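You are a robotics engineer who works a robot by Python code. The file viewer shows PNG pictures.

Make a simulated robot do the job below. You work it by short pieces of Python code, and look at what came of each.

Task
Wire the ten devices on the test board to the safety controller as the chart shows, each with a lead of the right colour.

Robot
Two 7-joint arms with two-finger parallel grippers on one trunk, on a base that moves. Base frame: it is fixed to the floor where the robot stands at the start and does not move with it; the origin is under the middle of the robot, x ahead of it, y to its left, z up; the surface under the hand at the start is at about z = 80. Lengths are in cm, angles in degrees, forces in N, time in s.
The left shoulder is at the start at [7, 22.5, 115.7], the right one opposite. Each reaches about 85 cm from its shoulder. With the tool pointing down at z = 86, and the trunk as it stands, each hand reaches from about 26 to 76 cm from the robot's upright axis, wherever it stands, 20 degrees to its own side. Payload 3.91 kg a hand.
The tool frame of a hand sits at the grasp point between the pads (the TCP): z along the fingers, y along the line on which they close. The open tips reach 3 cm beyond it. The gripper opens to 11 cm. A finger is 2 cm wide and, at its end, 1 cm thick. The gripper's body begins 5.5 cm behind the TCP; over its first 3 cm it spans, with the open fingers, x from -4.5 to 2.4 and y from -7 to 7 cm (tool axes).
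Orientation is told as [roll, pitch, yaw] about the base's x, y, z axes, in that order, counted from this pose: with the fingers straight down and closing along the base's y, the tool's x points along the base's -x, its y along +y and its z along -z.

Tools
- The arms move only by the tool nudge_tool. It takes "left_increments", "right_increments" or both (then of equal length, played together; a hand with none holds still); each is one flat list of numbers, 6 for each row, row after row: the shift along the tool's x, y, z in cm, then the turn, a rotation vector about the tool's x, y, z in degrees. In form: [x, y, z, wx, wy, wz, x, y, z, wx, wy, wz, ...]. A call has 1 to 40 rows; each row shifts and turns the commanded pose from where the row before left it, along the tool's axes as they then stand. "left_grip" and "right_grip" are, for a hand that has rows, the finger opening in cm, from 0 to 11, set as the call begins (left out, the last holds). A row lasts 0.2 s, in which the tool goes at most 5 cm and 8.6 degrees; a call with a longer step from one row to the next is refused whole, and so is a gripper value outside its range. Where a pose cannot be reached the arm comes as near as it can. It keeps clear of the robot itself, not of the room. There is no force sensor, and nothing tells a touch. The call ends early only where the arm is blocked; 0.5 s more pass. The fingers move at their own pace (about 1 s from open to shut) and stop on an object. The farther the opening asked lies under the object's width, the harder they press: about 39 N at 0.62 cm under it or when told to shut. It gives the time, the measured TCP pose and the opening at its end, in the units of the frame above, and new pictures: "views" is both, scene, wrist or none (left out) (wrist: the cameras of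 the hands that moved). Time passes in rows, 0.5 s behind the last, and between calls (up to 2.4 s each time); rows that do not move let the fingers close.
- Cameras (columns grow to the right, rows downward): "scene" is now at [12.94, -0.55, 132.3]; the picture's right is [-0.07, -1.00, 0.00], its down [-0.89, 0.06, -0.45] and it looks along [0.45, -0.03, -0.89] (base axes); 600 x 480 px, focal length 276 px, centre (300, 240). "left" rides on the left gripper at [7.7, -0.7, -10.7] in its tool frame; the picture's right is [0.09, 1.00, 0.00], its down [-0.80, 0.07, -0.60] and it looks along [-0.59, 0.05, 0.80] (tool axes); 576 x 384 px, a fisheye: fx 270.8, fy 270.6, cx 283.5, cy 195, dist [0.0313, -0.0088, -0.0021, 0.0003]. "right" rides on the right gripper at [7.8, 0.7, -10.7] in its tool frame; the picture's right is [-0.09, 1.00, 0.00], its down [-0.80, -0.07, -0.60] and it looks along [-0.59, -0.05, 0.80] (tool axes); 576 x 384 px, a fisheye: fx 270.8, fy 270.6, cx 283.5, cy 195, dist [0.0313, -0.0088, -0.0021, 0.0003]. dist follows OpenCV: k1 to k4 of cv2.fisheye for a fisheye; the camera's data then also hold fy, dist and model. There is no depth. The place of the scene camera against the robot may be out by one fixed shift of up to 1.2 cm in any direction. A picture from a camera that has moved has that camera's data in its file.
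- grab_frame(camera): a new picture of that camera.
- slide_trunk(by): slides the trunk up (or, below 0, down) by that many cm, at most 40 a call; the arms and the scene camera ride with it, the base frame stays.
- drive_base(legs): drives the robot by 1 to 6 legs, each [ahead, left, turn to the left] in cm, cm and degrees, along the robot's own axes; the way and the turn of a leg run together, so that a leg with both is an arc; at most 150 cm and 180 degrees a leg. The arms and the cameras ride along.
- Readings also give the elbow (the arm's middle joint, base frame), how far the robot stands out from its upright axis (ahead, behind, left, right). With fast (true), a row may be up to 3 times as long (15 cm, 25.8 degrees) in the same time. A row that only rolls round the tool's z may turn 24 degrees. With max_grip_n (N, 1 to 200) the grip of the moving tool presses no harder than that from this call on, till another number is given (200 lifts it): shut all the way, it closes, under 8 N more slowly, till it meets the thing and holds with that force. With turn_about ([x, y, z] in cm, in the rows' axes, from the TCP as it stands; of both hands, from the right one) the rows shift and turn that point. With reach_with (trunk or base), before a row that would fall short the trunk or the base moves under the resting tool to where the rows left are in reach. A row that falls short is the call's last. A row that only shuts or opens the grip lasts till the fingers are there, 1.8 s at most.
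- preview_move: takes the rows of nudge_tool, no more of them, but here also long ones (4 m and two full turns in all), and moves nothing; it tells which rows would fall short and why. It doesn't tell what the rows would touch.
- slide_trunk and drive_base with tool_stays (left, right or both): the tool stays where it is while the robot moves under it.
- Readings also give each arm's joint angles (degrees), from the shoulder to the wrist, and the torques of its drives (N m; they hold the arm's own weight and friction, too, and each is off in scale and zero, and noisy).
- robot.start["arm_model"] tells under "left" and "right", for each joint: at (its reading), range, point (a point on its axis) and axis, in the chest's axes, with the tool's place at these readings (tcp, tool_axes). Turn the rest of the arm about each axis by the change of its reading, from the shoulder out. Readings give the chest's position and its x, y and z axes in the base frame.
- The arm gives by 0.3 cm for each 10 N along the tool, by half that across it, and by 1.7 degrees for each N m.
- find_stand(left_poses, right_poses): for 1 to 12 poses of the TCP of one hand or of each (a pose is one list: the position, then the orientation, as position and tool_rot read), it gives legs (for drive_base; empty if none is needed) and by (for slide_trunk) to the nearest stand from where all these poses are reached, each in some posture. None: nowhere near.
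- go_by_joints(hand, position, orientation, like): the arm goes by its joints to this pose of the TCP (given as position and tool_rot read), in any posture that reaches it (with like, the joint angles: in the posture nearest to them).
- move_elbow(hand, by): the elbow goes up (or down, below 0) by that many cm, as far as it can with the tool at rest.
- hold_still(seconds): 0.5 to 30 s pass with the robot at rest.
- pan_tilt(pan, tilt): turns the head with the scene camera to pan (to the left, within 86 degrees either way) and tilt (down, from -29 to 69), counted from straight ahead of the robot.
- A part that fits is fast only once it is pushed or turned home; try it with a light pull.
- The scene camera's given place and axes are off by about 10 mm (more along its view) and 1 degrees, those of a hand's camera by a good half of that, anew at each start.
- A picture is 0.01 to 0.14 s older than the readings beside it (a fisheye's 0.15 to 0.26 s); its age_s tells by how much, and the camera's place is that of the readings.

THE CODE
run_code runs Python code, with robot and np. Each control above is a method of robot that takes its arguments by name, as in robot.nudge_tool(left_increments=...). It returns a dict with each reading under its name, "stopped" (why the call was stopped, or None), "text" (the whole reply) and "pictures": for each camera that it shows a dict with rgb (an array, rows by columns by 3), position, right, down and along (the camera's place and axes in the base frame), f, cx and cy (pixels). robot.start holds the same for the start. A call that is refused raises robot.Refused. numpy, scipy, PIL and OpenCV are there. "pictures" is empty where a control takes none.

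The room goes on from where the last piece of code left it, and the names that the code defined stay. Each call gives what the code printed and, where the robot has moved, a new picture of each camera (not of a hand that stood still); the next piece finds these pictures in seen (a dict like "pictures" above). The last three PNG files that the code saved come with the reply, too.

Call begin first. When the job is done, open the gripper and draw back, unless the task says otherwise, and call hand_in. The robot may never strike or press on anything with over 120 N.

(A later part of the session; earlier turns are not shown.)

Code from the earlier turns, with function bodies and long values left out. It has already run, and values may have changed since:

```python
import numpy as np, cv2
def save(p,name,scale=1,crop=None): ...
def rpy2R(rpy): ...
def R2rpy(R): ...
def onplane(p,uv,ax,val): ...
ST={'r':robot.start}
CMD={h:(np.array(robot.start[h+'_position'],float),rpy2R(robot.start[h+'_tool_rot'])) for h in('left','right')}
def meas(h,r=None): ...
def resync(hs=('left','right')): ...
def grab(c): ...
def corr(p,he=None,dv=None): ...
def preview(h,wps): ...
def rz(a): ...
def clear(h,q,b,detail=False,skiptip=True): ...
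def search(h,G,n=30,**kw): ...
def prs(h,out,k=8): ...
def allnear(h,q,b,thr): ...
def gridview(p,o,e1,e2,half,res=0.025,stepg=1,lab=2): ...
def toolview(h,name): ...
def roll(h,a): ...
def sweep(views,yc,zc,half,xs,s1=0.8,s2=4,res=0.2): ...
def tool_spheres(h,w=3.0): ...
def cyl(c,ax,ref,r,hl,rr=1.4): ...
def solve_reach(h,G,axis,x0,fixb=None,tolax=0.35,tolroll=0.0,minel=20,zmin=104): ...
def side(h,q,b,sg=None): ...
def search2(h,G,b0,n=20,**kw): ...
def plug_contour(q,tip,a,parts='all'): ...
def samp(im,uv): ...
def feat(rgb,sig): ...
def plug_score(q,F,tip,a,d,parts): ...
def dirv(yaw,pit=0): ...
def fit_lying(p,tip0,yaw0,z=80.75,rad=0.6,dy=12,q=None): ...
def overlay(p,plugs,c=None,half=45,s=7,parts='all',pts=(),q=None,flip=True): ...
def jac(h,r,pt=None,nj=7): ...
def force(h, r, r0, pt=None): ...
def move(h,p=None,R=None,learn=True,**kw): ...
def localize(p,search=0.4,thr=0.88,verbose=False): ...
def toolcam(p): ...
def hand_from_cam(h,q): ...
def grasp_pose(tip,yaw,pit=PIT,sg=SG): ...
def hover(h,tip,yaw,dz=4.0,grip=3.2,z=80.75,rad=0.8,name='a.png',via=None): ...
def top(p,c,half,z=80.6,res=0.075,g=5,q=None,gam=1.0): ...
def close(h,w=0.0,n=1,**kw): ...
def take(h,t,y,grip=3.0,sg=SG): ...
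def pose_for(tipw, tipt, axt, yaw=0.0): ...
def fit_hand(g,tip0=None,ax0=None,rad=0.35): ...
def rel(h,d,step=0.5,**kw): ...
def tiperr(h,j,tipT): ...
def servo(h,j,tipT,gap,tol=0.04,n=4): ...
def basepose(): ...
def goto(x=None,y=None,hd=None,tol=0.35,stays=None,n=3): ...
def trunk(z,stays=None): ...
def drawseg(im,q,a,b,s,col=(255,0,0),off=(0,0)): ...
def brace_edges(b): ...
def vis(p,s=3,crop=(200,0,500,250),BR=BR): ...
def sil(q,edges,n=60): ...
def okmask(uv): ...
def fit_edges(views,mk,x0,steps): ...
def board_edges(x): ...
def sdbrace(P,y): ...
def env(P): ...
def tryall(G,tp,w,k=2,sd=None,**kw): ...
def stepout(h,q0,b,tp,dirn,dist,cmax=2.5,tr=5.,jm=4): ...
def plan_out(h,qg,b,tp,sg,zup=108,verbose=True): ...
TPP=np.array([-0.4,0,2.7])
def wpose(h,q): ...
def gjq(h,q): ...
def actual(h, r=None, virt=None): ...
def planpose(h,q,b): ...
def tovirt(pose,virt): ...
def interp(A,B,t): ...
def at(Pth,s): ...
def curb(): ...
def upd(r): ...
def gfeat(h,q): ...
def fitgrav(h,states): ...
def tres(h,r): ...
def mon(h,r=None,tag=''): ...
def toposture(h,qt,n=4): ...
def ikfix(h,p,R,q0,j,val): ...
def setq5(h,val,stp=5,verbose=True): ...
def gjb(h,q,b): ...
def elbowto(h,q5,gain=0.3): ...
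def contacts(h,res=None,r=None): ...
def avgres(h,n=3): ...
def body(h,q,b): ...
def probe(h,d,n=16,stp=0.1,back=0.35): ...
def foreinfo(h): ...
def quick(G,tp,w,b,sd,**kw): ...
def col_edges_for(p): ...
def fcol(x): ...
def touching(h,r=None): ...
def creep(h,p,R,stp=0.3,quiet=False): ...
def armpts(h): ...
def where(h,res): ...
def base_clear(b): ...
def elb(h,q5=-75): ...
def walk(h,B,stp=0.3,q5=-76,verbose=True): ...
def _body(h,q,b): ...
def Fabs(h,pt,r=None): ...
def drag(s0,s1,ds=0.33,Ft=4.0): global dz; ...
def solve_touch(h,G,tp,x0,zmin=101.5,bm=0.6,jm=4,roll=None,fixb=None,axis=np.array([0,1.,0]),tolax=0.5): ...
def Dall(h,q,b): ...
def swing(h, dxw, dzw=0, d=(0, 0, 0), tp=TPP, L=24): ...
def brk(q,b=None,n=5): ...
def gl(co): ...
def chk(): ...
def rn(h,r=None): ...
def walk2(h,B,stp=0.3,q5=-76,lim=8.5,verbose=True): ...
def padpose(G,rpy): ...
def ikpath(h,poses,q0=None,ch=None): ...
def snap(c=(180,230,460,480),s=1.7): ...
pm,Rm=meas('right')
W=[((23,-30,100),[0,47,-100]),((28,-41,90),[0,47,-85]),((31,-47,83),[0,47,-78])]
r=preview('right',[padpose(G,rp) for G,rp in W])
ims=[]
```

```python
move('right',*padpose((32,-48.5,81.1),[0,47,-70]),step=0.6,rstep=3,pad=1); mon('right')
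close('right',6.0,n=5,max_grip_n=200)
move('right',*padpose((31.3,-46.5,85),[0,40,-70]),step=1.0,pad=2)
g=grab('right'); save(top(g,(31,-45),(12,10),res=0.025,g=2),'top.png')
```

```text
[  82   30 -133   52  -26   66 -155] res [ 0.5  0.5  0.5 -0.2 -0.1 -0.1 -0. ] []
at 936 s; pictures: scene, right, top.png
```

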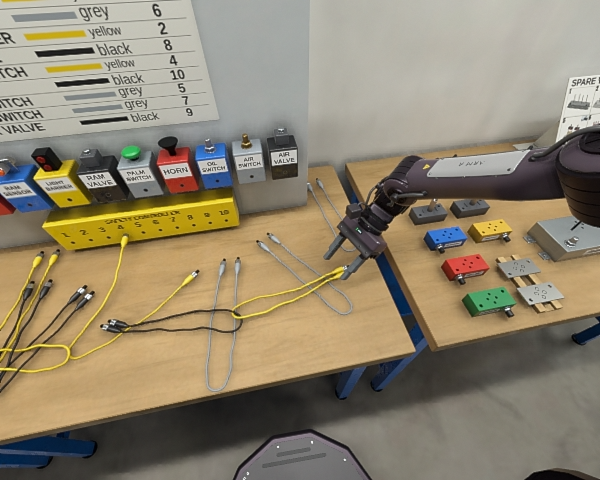

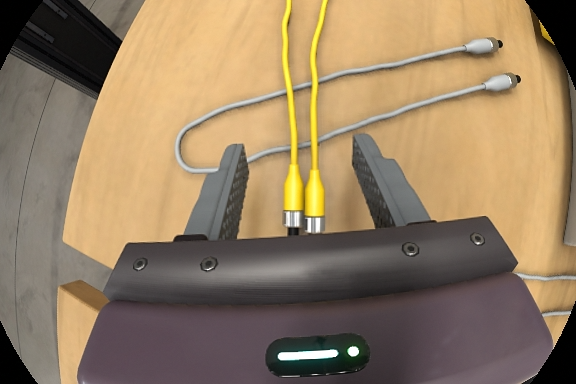

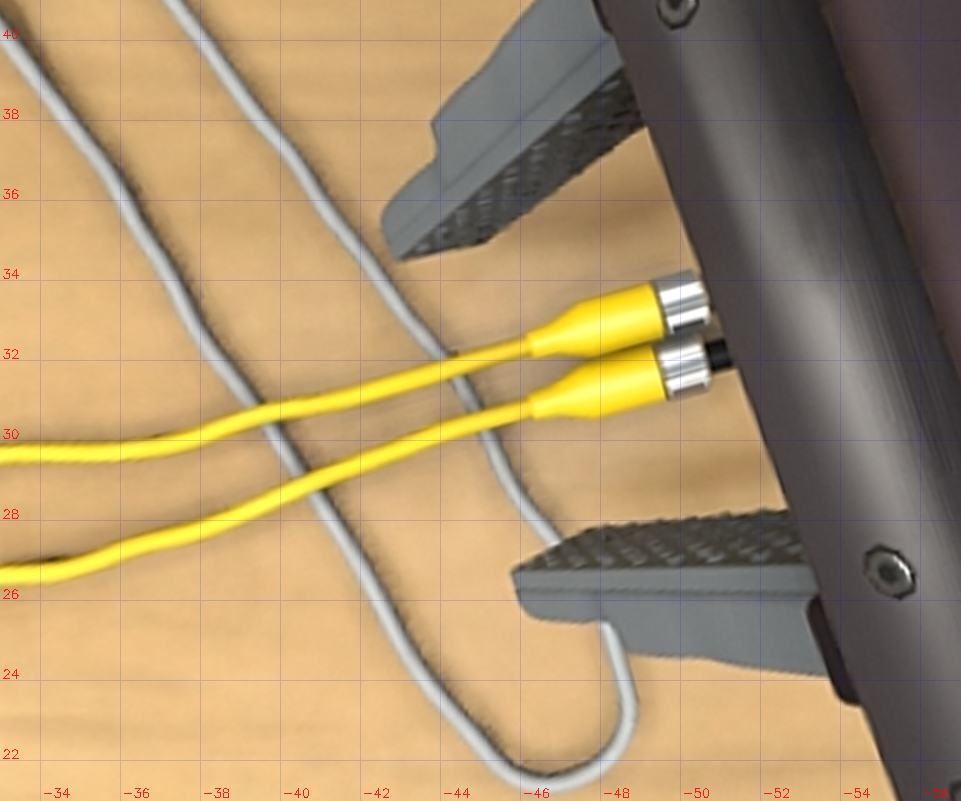

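```python
move('right',*padpose((26,-27,88),[0,35,-80]),step=2.0,pad=2)
g1=grab('right'); a_=top(g1,(25,-22),(8,7),res=0.02,g=2)
move('right',*padpose((28,-2,89),[0,35,-90]),step=2.5,pad=2)
g2=grab('right'); b_=top(g2,(28,7),(13,7),res=0.02,g=2,gam=0.7)
save(a_,'a.png'); save(b_,'b.png'); mon('right')
```

```text
[  84  -14 -109   58  -38   14 -104] res [-0.4 -1.  -0.3 -0.2  0.1 -0.1 -0. ] []
at 942 s; pictures: scene, right, a.png, b.png
```

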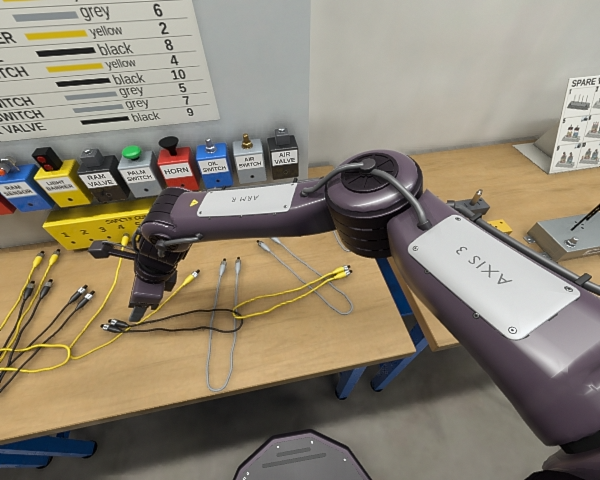

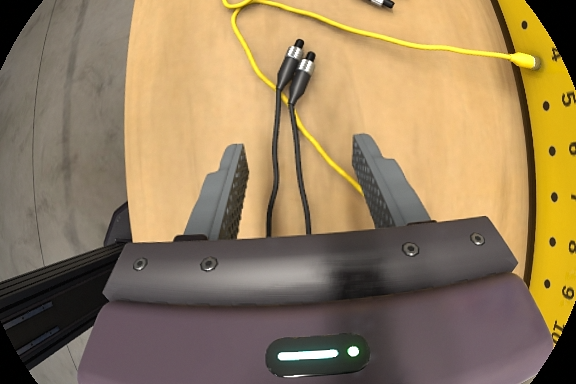

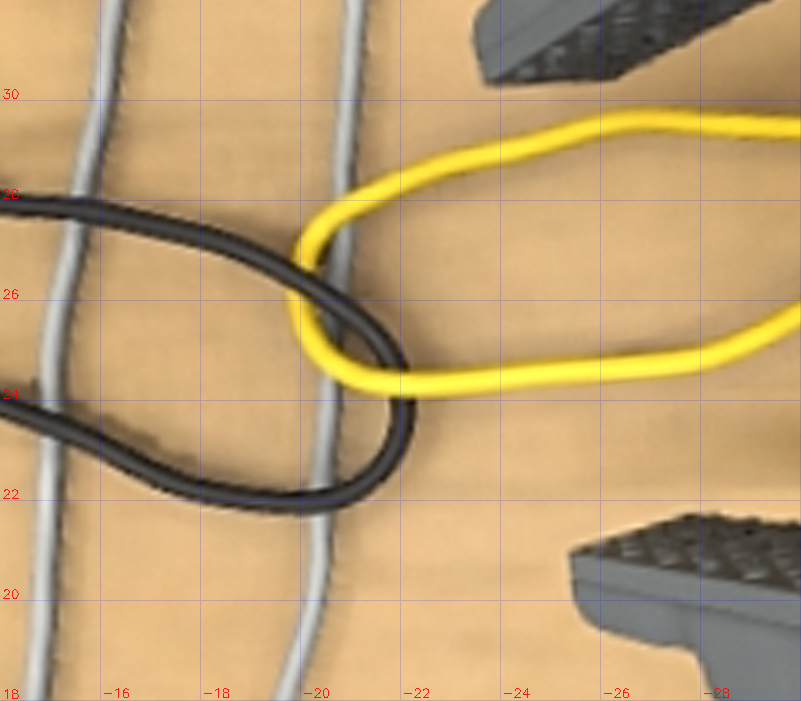

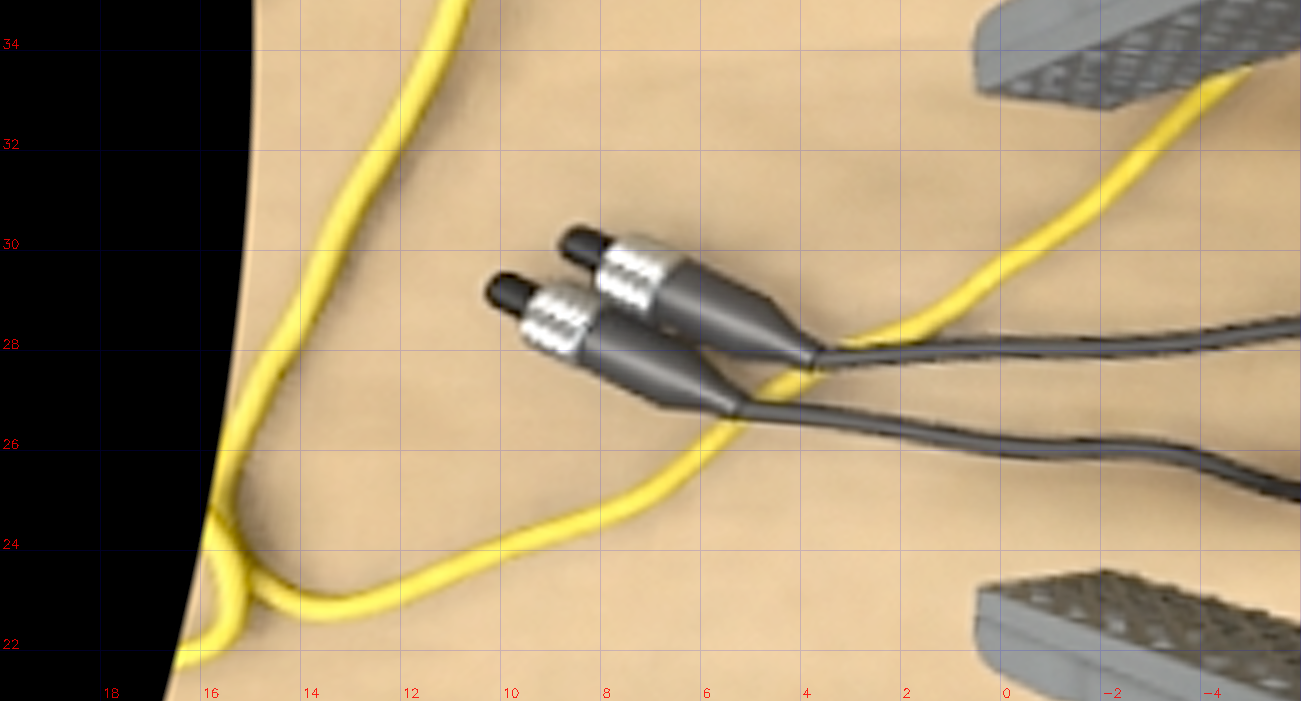

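```python
Rg=rpy2R([0,10,-80])
r=preview('right',[((27,-35,90),Rg),((27,-35,83.2),Rg)])
move('right',(27.2,-36,89),Rg,grip=2.0,step=3,pad=2); mon('right')
g=grab('right'); save(top(g,(28,-35),(8,6),z=80.3,res=0.02,g=1),'a.png')
```

```text
every row is in reach
 [ 101   21 -126   94  -49   13 -119] res [ 0.4  0.1 -0.1  0.2 -0.1 -0.   0. ] []
at 945 s; pictures: scene, right, a.png
```

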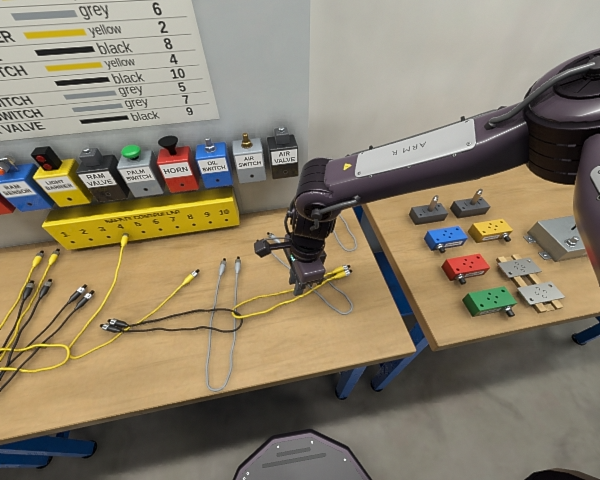

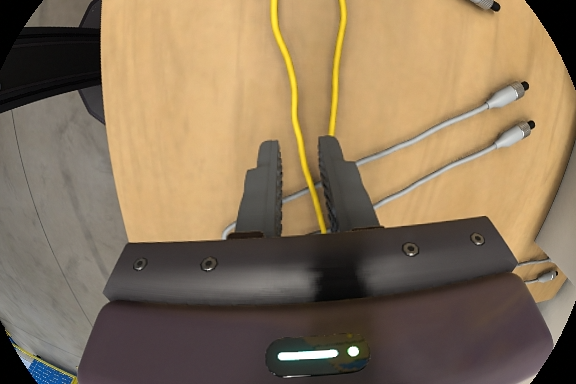

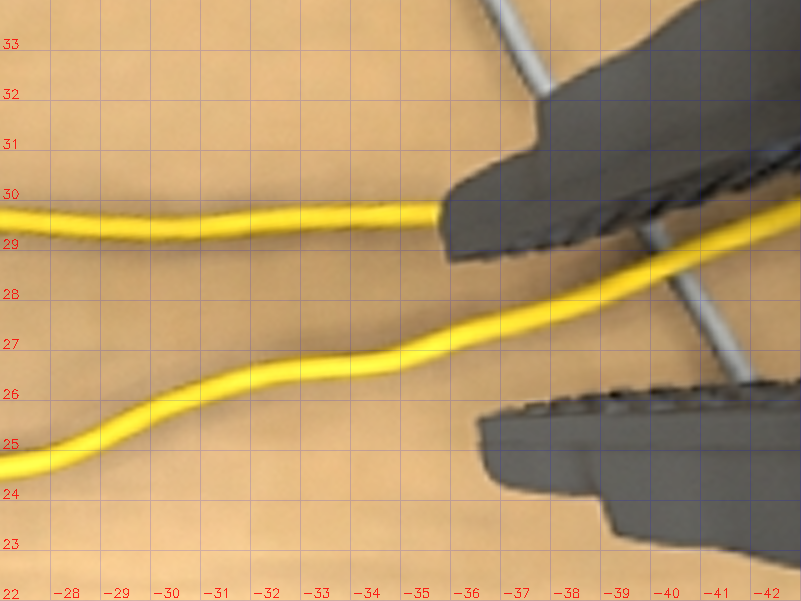

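```python
def pinch(h,xy,R,w=1.6,zlow=80.12,fmax=12):
    # fingertips down to zlow over a cable and shut
    low=max(-(R@np.array([sx,sy*(w/2+0.5),3]))[2] for sx in(-1,1) for sy in(-1,1)); tipc=R@np.array([0,0,2.8])
    p=np.array([xy[0]-tipc[0],xy[1]-tipc[1],zlow+low])
    move(h,p+[0,0,2.0],R,grip=w); r0=move(h,p+[0,0,0.9],R); r=move(h,p+[0,0,0.3],R,step=0.4); r=move(h,p,R,step=0.3,learn=False); F=force(h,r,r0)
    print('down',(meas(h)[0]-p).round(2),F.round(1))
    if F[2]>6: return False
    r=close(h,0,max_grip_n=fmax); r=close(h,0); print('width',r[h+'_width']); return True
Rg=rpy2R([0,0,-75])
ok=pinch('right',(27.1,-36),Rg)
g=grab('right'); save(g['rgb'][60:260,180:420],'a.png',4)
```

```text
down [ 0.02  0.01 -0.17] [ 0.4 -0.4  0.6]
width 0.4
at 951 s; pictures: scene, right, a.png
```

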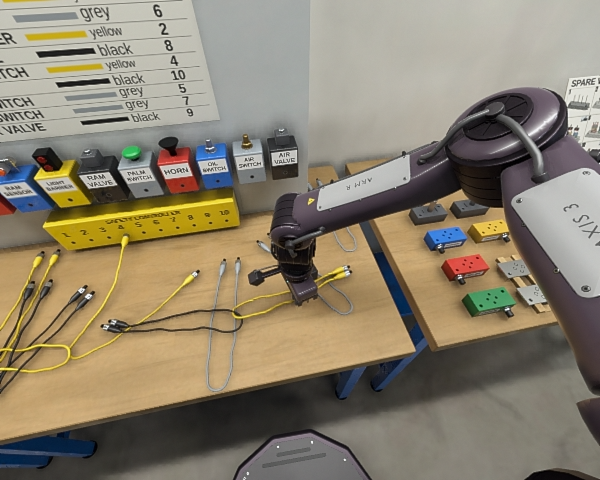

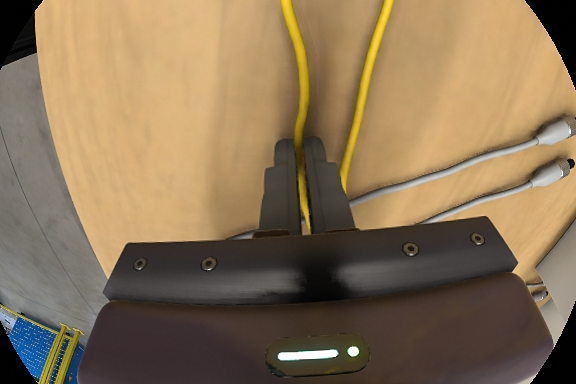

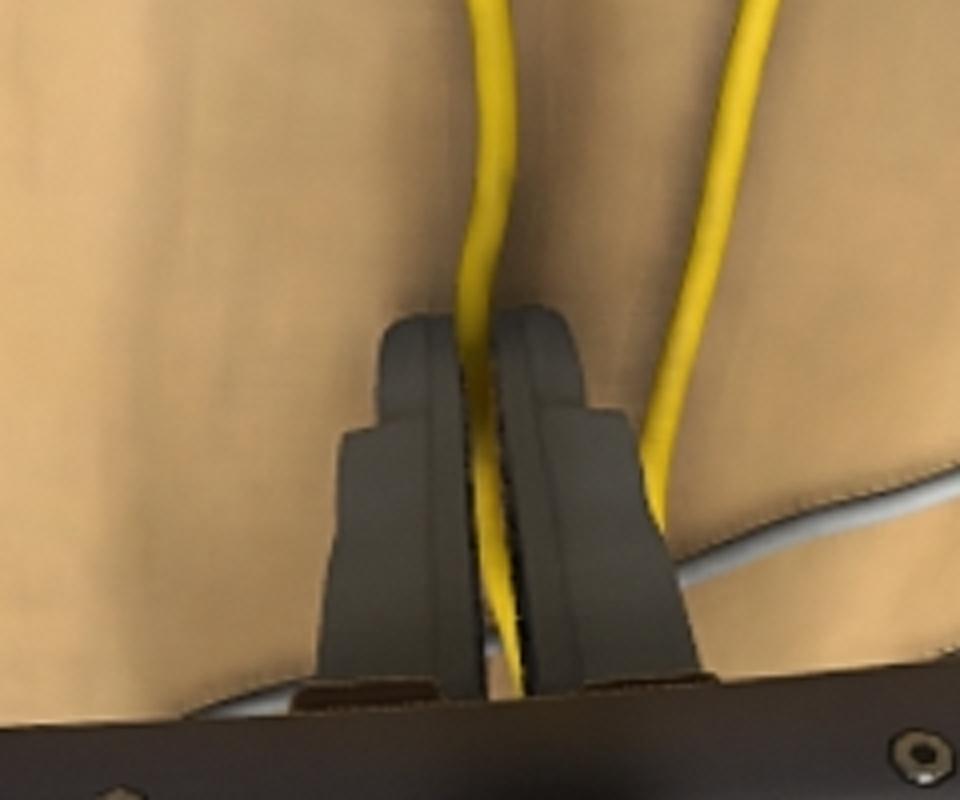

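```python
ims=[]
move('right',(26,-31,98),Rg,step=1.2,pad=1); snap((60,170,400,420),1.4)
move('right',(25,-18,107),rpy2R([0,10,-85]),step=1.5,pad=1); snap((60,170,400,420),1.4); mon('right')
trunk(134); goto(-20,-17,None,n=1); snap((100,170,440,420),1.4)
trunk(142); goto(-20,-7,None,n=1); snap((140,170,480,420),1.4)
save(np.hstack(ims),'s.png'); print(meas('right')[0],ST['r']['right_width'])
```

```text
[ 112    0 -102   84  -69   24  -99] res [-0.2 -0.1  0.2  0.3  0.1 -0.1  0. ] []
base [-19.64 -17.24  -3.  ]
base [-20.29  -6.49  -3.1 ]
[ 25.05   3.11 123.1 ] 0.4
at 965 s; pictures: scene, right, left, s.png
```

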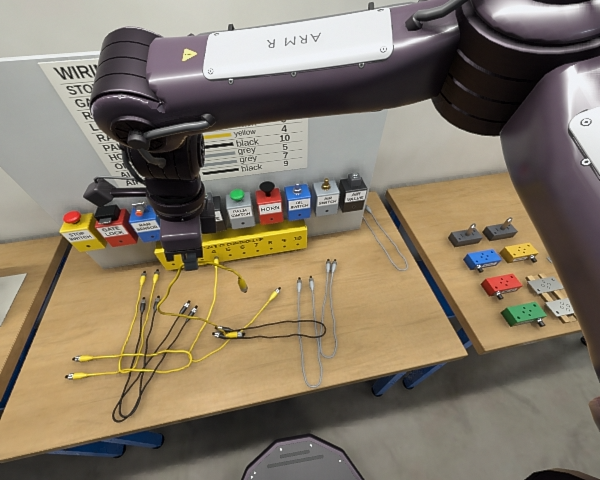

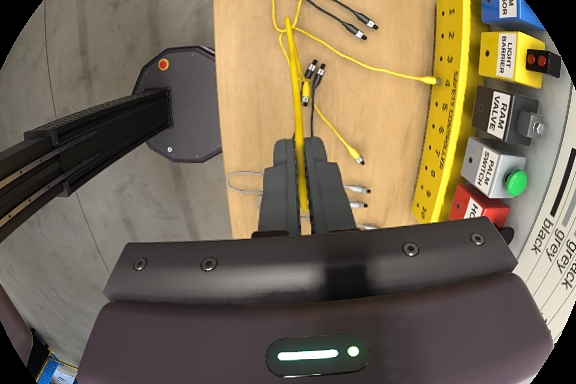

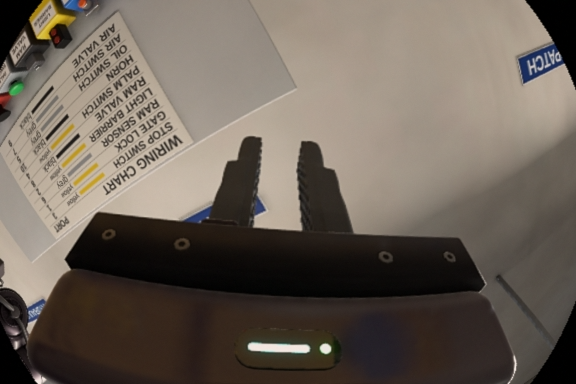

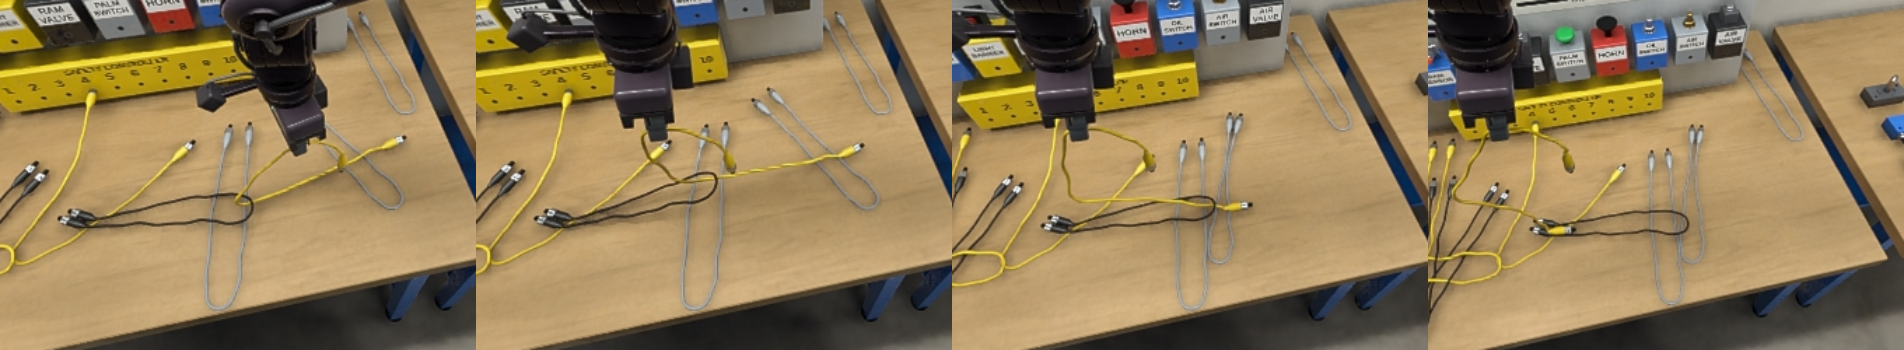

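```python
resync(); ims=[]
r=preview('right',[((30,0,145),rpy2R([0,35,-100]))])
if 'fall short' not in r['text']:
    move('right',(30,0,145),rpy2R([0,35,-100]),step=1.5,rstep=3,pad=5); mon('right'); r=upd(robot.pan_tilt(pan=10,tilt=48)); gs=grab('scene'); save(gs,'s.png',2)
print(meas('left')[0])
```

```text
every row is in reach
 [120  18 -85  82 -69  33 -91] res [ 0.9 -0.3  0.  -0.1  0.   0.  -0. ] []
[ 23.56  40.98 142.96]
at 972 s; pictures: scene, right, s.png
```

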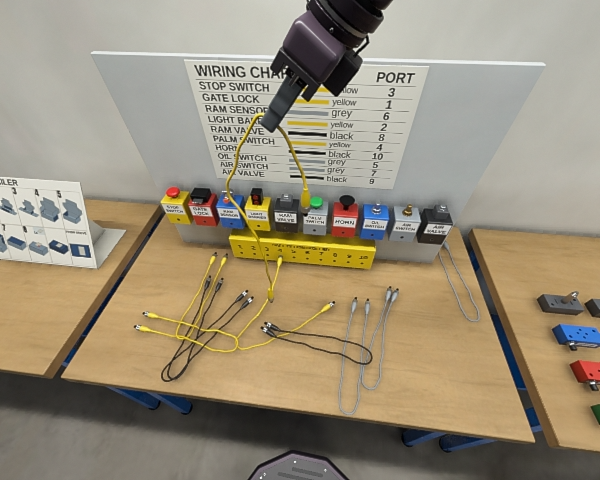

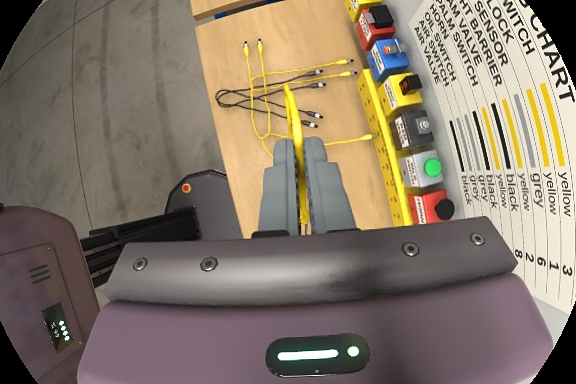

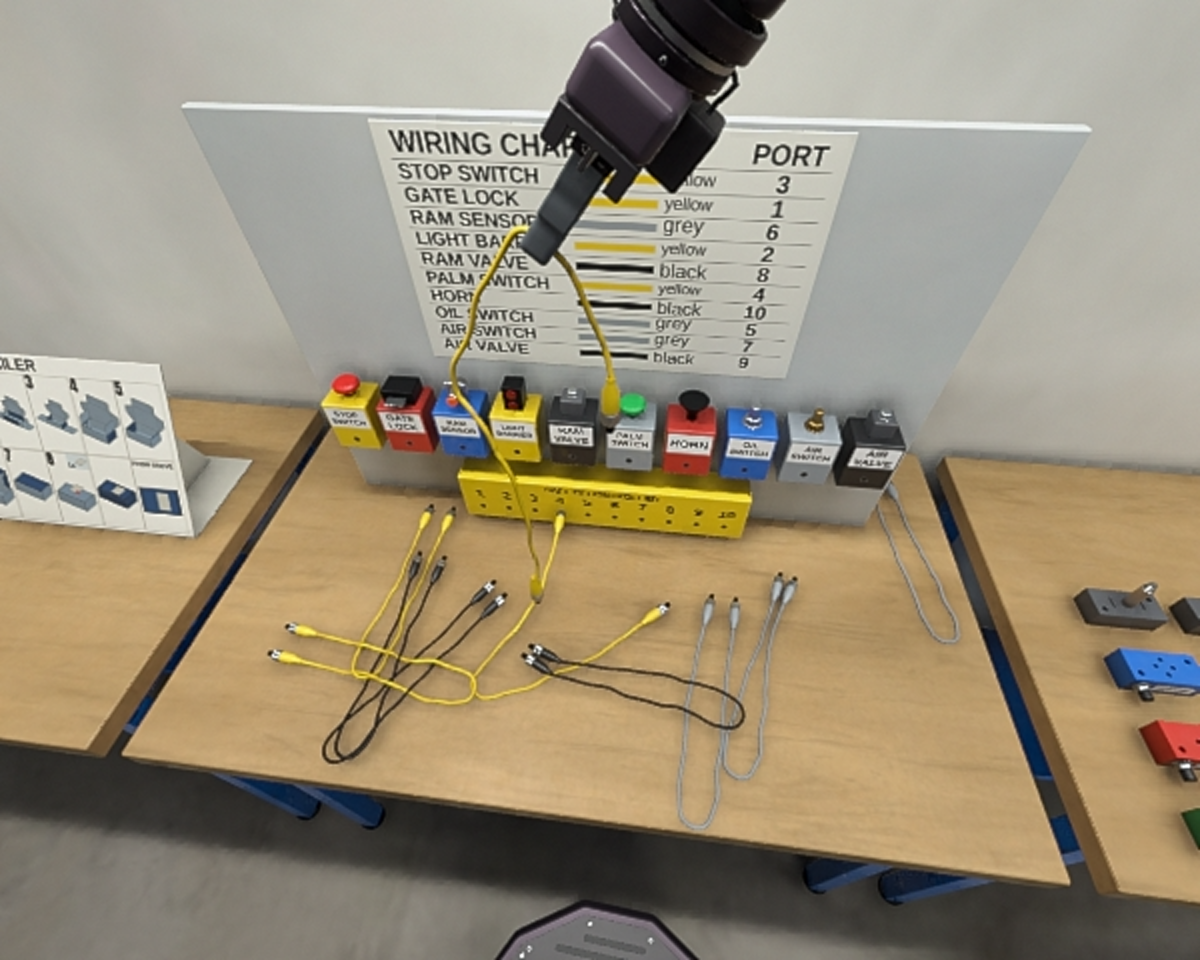

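```python
qs=corr(gs)
for uv in [(269,301),(305.5,213)]: print([onplane(qs,np.array(uv),0,x_).round(1) for x_ in (29,31,33)])
goto(-30,-17,0,n=1); resync(); print(meas('right')[0],R2rpy(meas('right')[1]))
upd(robot.hold_still(seconds=3)); gs=grab('scene'); save(gs,'s.png',2)
```

```text
[array([29. ,  5.4, 97.9]), array([31. ,  6.2, 94.1]), array([33. ,  6.9, 90.3])]
[array([ 29. ,  -3.5, 128.8]), array([ 31. ,  -3.3, 126.9]), array([ 33. ,  -3.1, 125. ])]
base [-29.67 -17.13  -0.4 ]
[ 19.55  -8.4  145.14] [  0.2  35.3 -97. ]
at 980 s; pictures: scene, right, left, s.png
```

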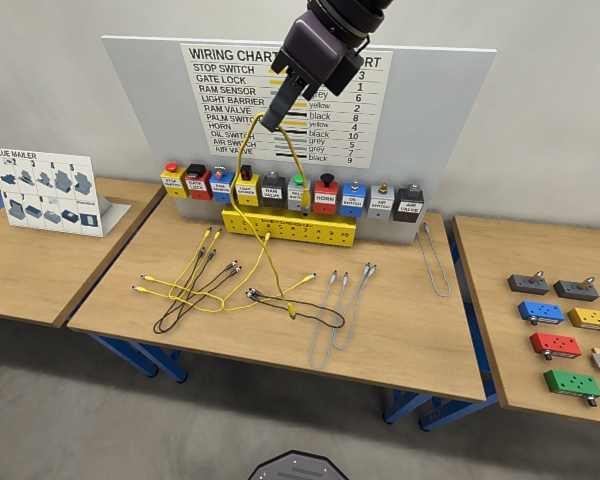

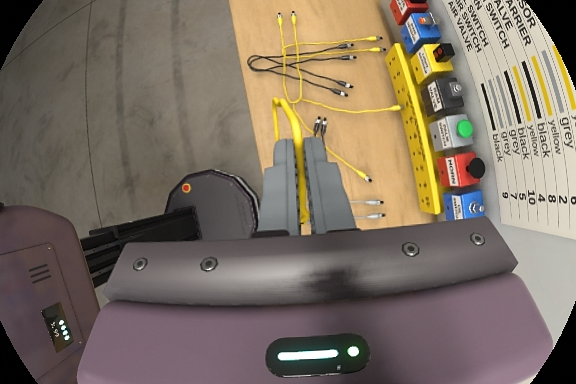

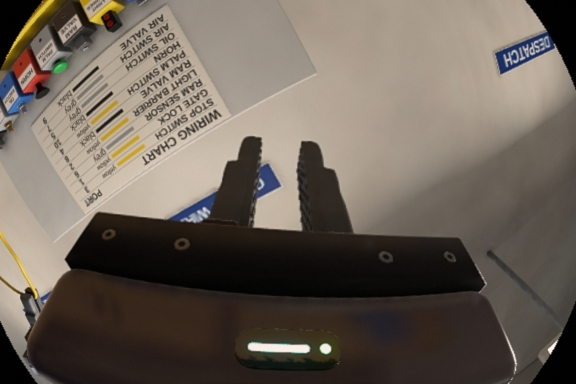

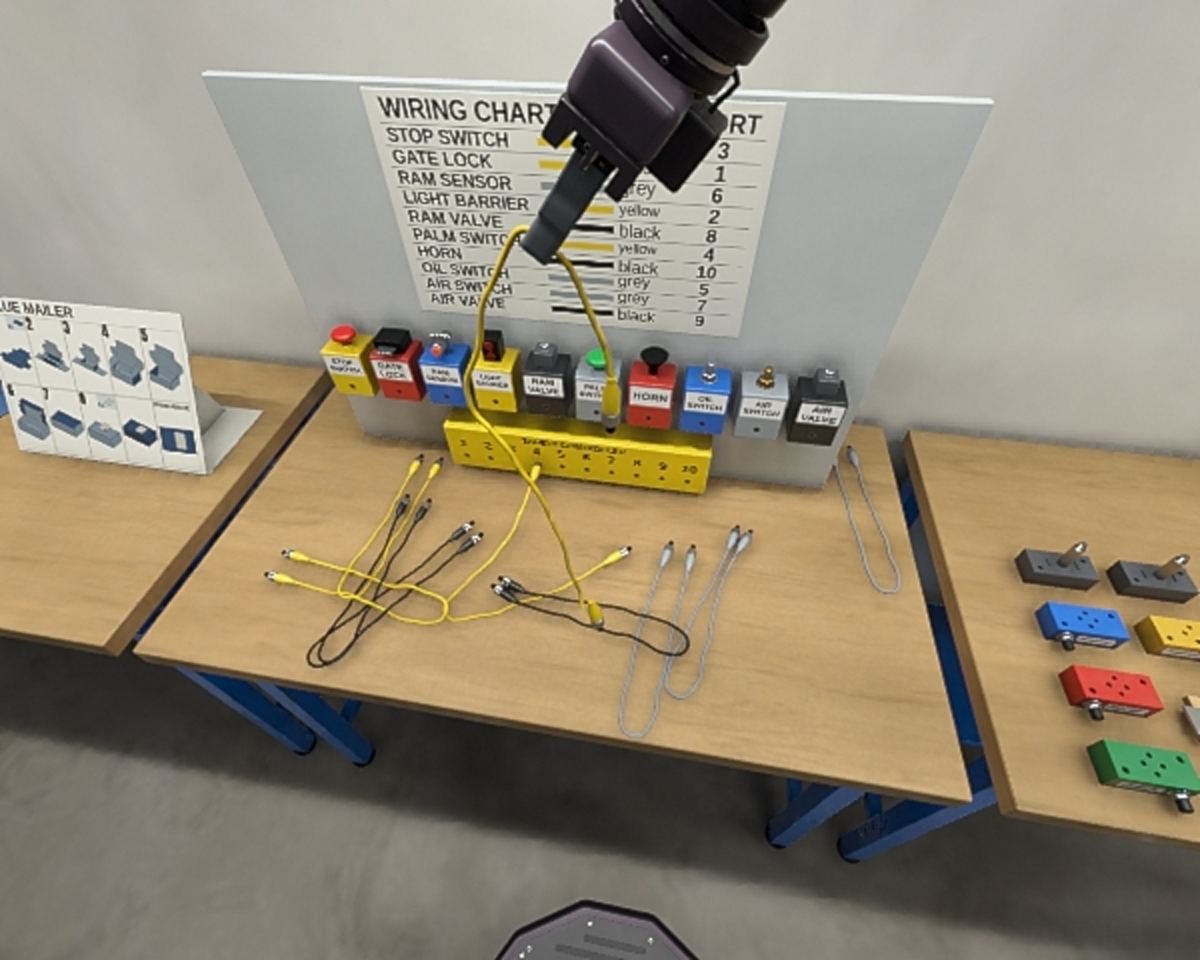

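```python
r=upd(robot.pan_tilt(pan=12,tilt=55)); ims=[]; C_=(150,170,450,400)
upd(robot.hold_still(seconds=5))
trunk(133); trunk(128); snap(C_,1.6)
resync(); p_,R_=CMD['right']; print(p_)
move('right',p_+[0,6,-2],R_,step=1.0,pad=1); snap(C_,1.6)
goto(-30,-9,None,n=1); trunk(123); snap(C_,1.6)
goto(-30,-2,None,n=1); trunk(118); snap(C_,1.6)
save(np.hstack(ims),'s.png'); print(meas('right')[0])
```

```text
[ 19.58  -8.16 131.02]
base [-30.4   -8.87  -0.4 ]
base [-29.84  -1.65  -0.3 ]
[ 19.54  12.65 118.93]
at 1000 s; pictures: scene, right, left, s.png
```

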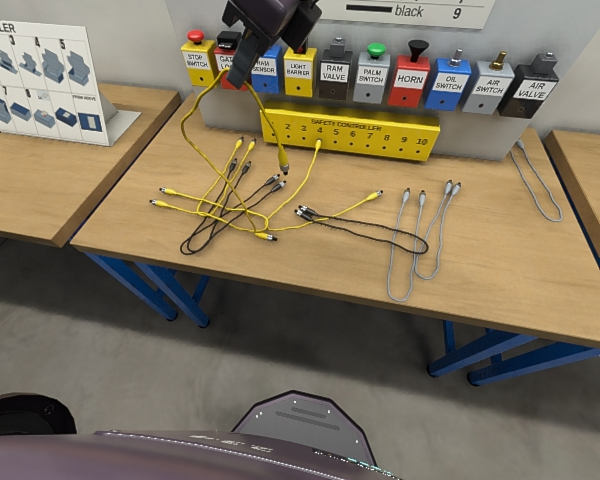

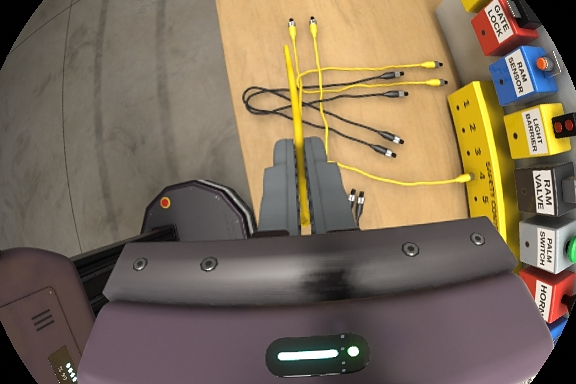

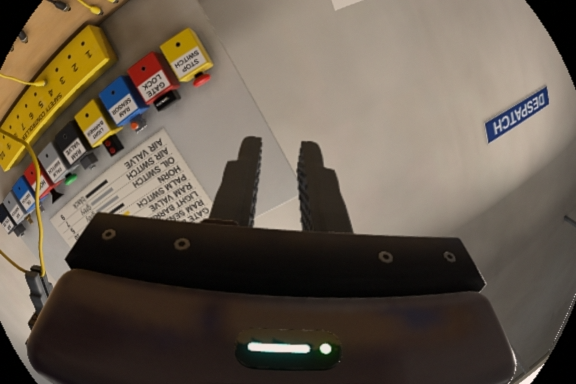

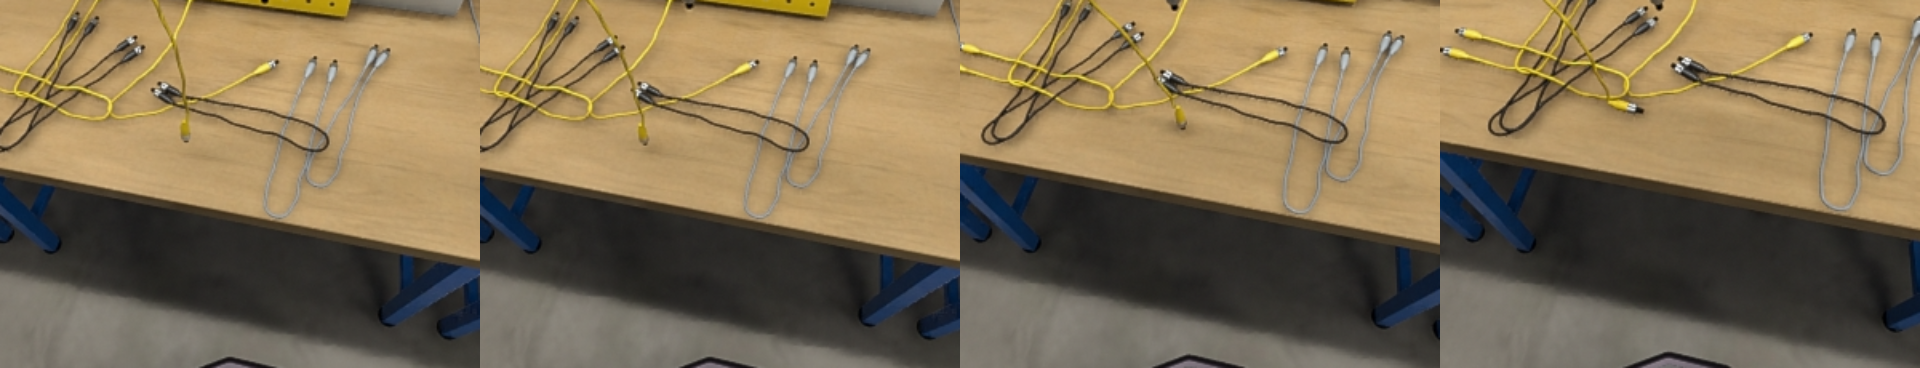

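```python
resync(); ims=[]; C_=(170,150,470,380); R_=rpy2R([0,20,-90])
for p_ in [(18,3,114),(17,-5,106),(16.5,-9,97)]:
    move('right',p_,R_,step=1.0,rstep=3,pad=1); snap(C_,2)
save(np.hstack(ims),'s.png'); mon('right')
```

```text
[ 111   38 -110  108  -58   20 -106] res [-0.1  0.3 -0.1 -0.2  0.  -0.1  0. ] []
at 1011 s; pictures: scene, right, s.png
```

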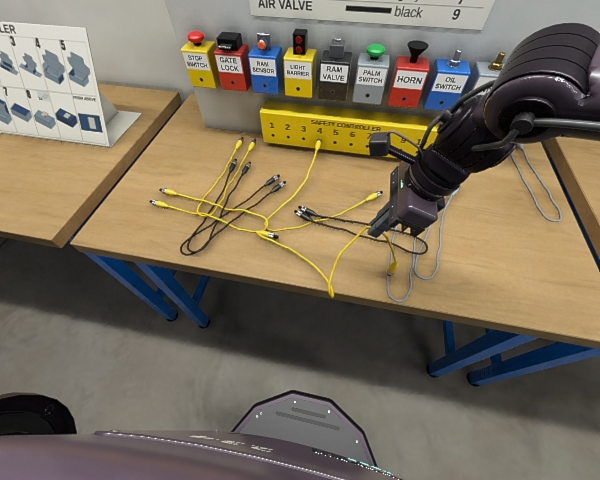

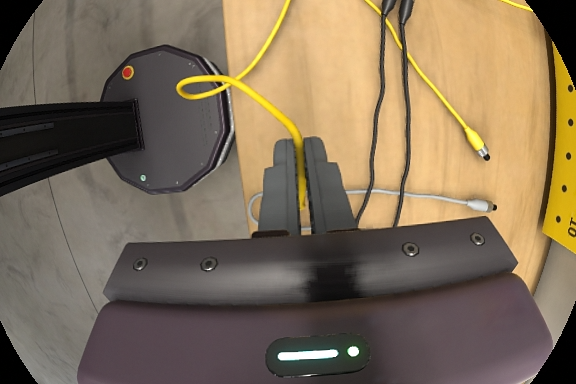

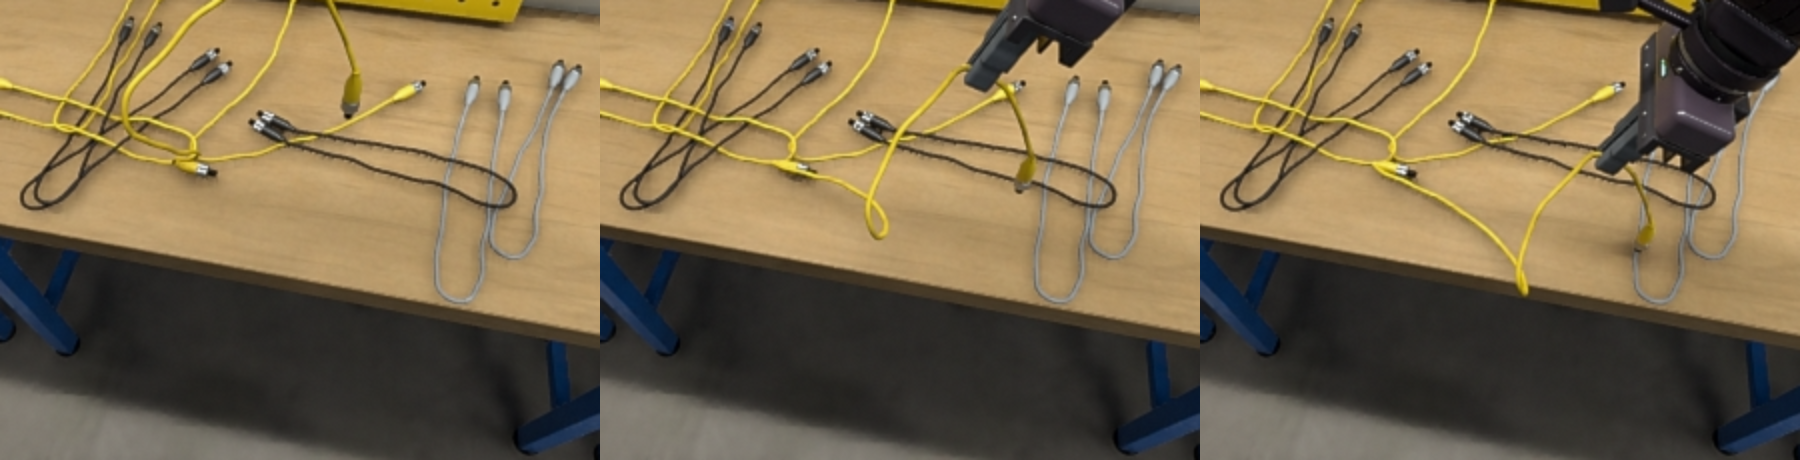

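```python
ims=[]; C_=(200,150,520,380)
for p_ in [(20,-20,98),(19.5,-30,96),(18.5,-36,92)]:
    move('right',p_,R_,step=1.0,rstep=3,pad=1); snap(C_,1.9)
save(np.hstack(ims),'s.png'); mon('right')
```

```text
[ 116   65 -126   93  -67   28 -151] res [ 0.5 -0.3 -0.2 -0.3 -0.   0.1 -0. ] []
at 1020 s; pictures: scene, right, s.png
```

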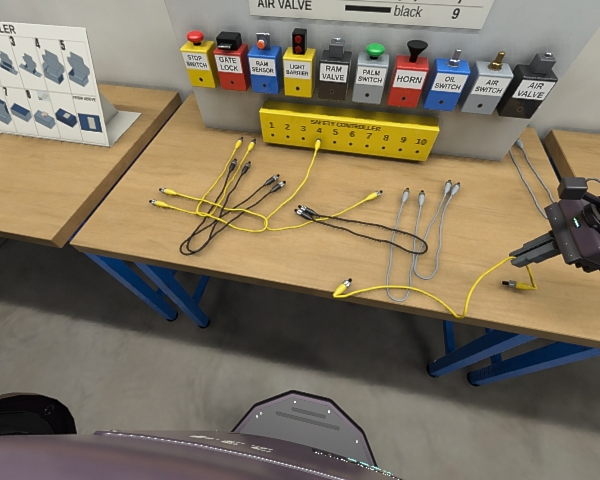

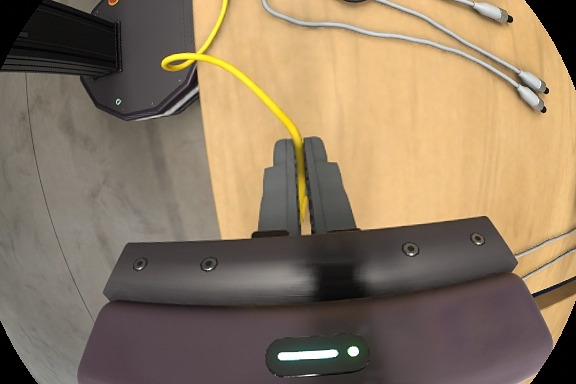

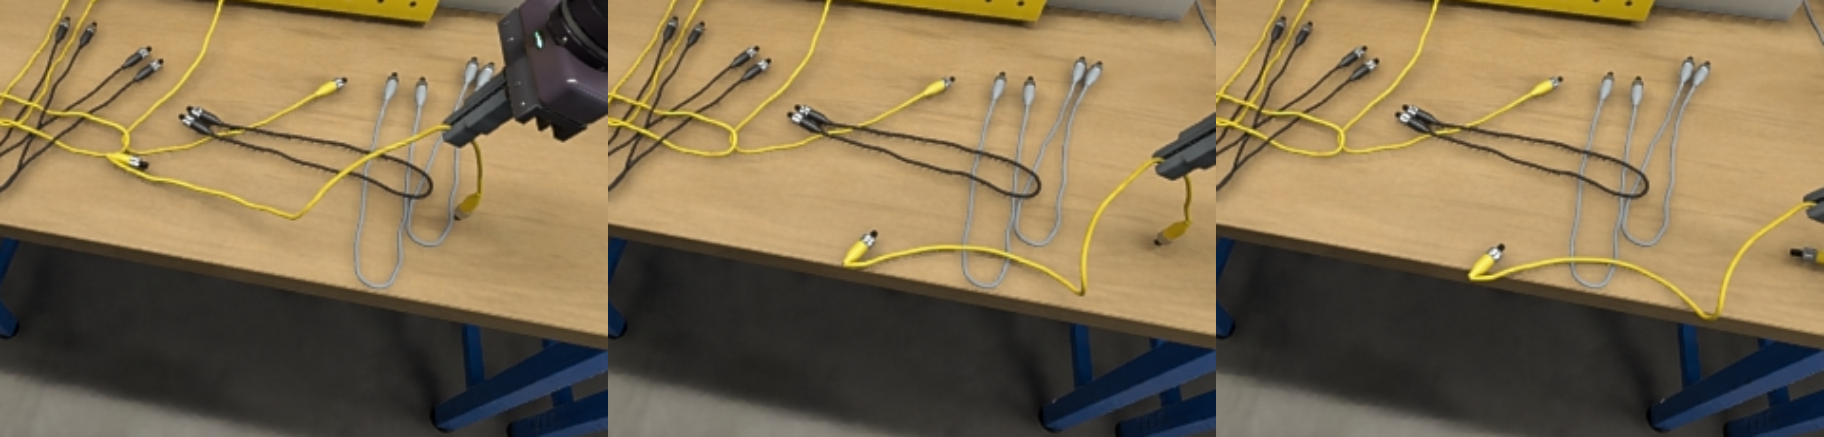

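```python
move('right',(22,-34,102),R_,step=1.5,pad=1)
goto(-22,-32,None,stays='right',n=1); mon('right')
r=upd(robot.pan_tilt(pan=0,tilt=50)); ims=[]; C_=(150,120,470,400)
trunk(130); snap(C_,1.5); trunk(141); resync(); snap(C_,1.5)
r=preview('right',[((36,-42,138),rpy2R([0,25,-60]))])
if 'fall short' not in r['text']:
    move('right',(36,-42,138),rpy2R([0,25,-60]),step=1.2,rstep=2.5,pad=10); snap(C_,1.5)
save(np.hstack(ims),'s.png'); mon('right'); print(meas('right')[0])
```

```text
base [-22.13 -31.44  -0.3 ]
 [ 116   32 -105  110  -61   24  -96] res [ 0.6  0.7 -0.2  0.2 -0.  -0.1 -0. ] []
every row is in reach
 [ 133    8 -143   58  -60   83 -157] res [ 0.5 -0.3 -0.1 -0.   0.1  0.1 -0. ] []
[ 36.11 -42.39 138.07]
at 1040 s; pictures: scene, right, left, s.png
```

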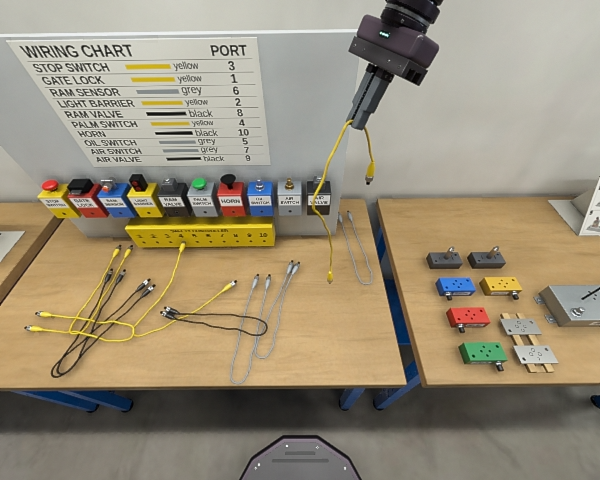

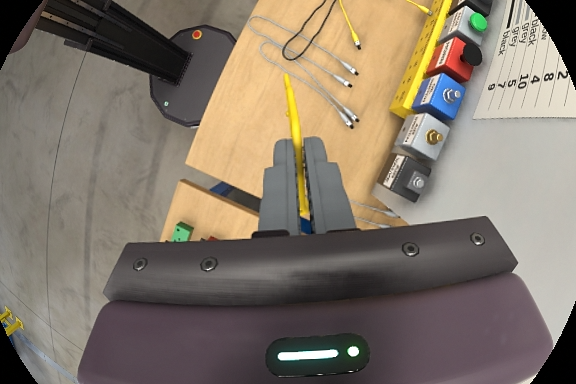

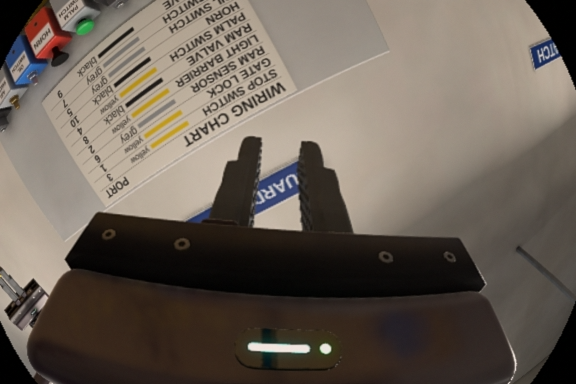

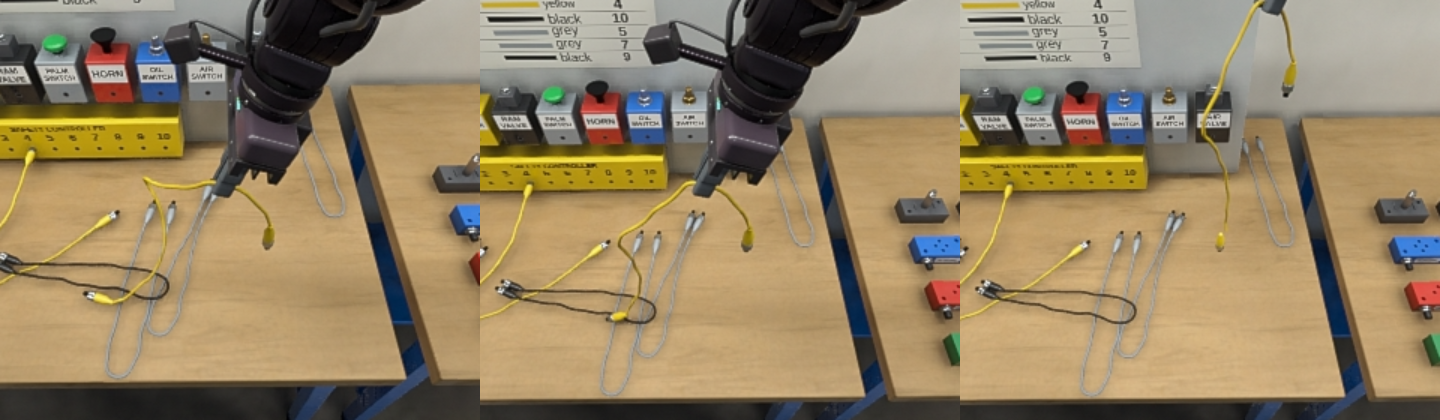

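```python
ims=[]; C_=(230,120,470,400)
upd(robot.hold_still(seconds=4))
for z_ in (133,126,119,112):
    trunk(z_); snap(C_,2)
save(np.hstack(ims),'s.png'); print(meas('right')[0],meas('left')[0])
```

```text
[ 36.01 -42.33 108.95] [ 19.1   18.22 112.71]
at 1053 s; pictures: scene, right, left, s.png
```

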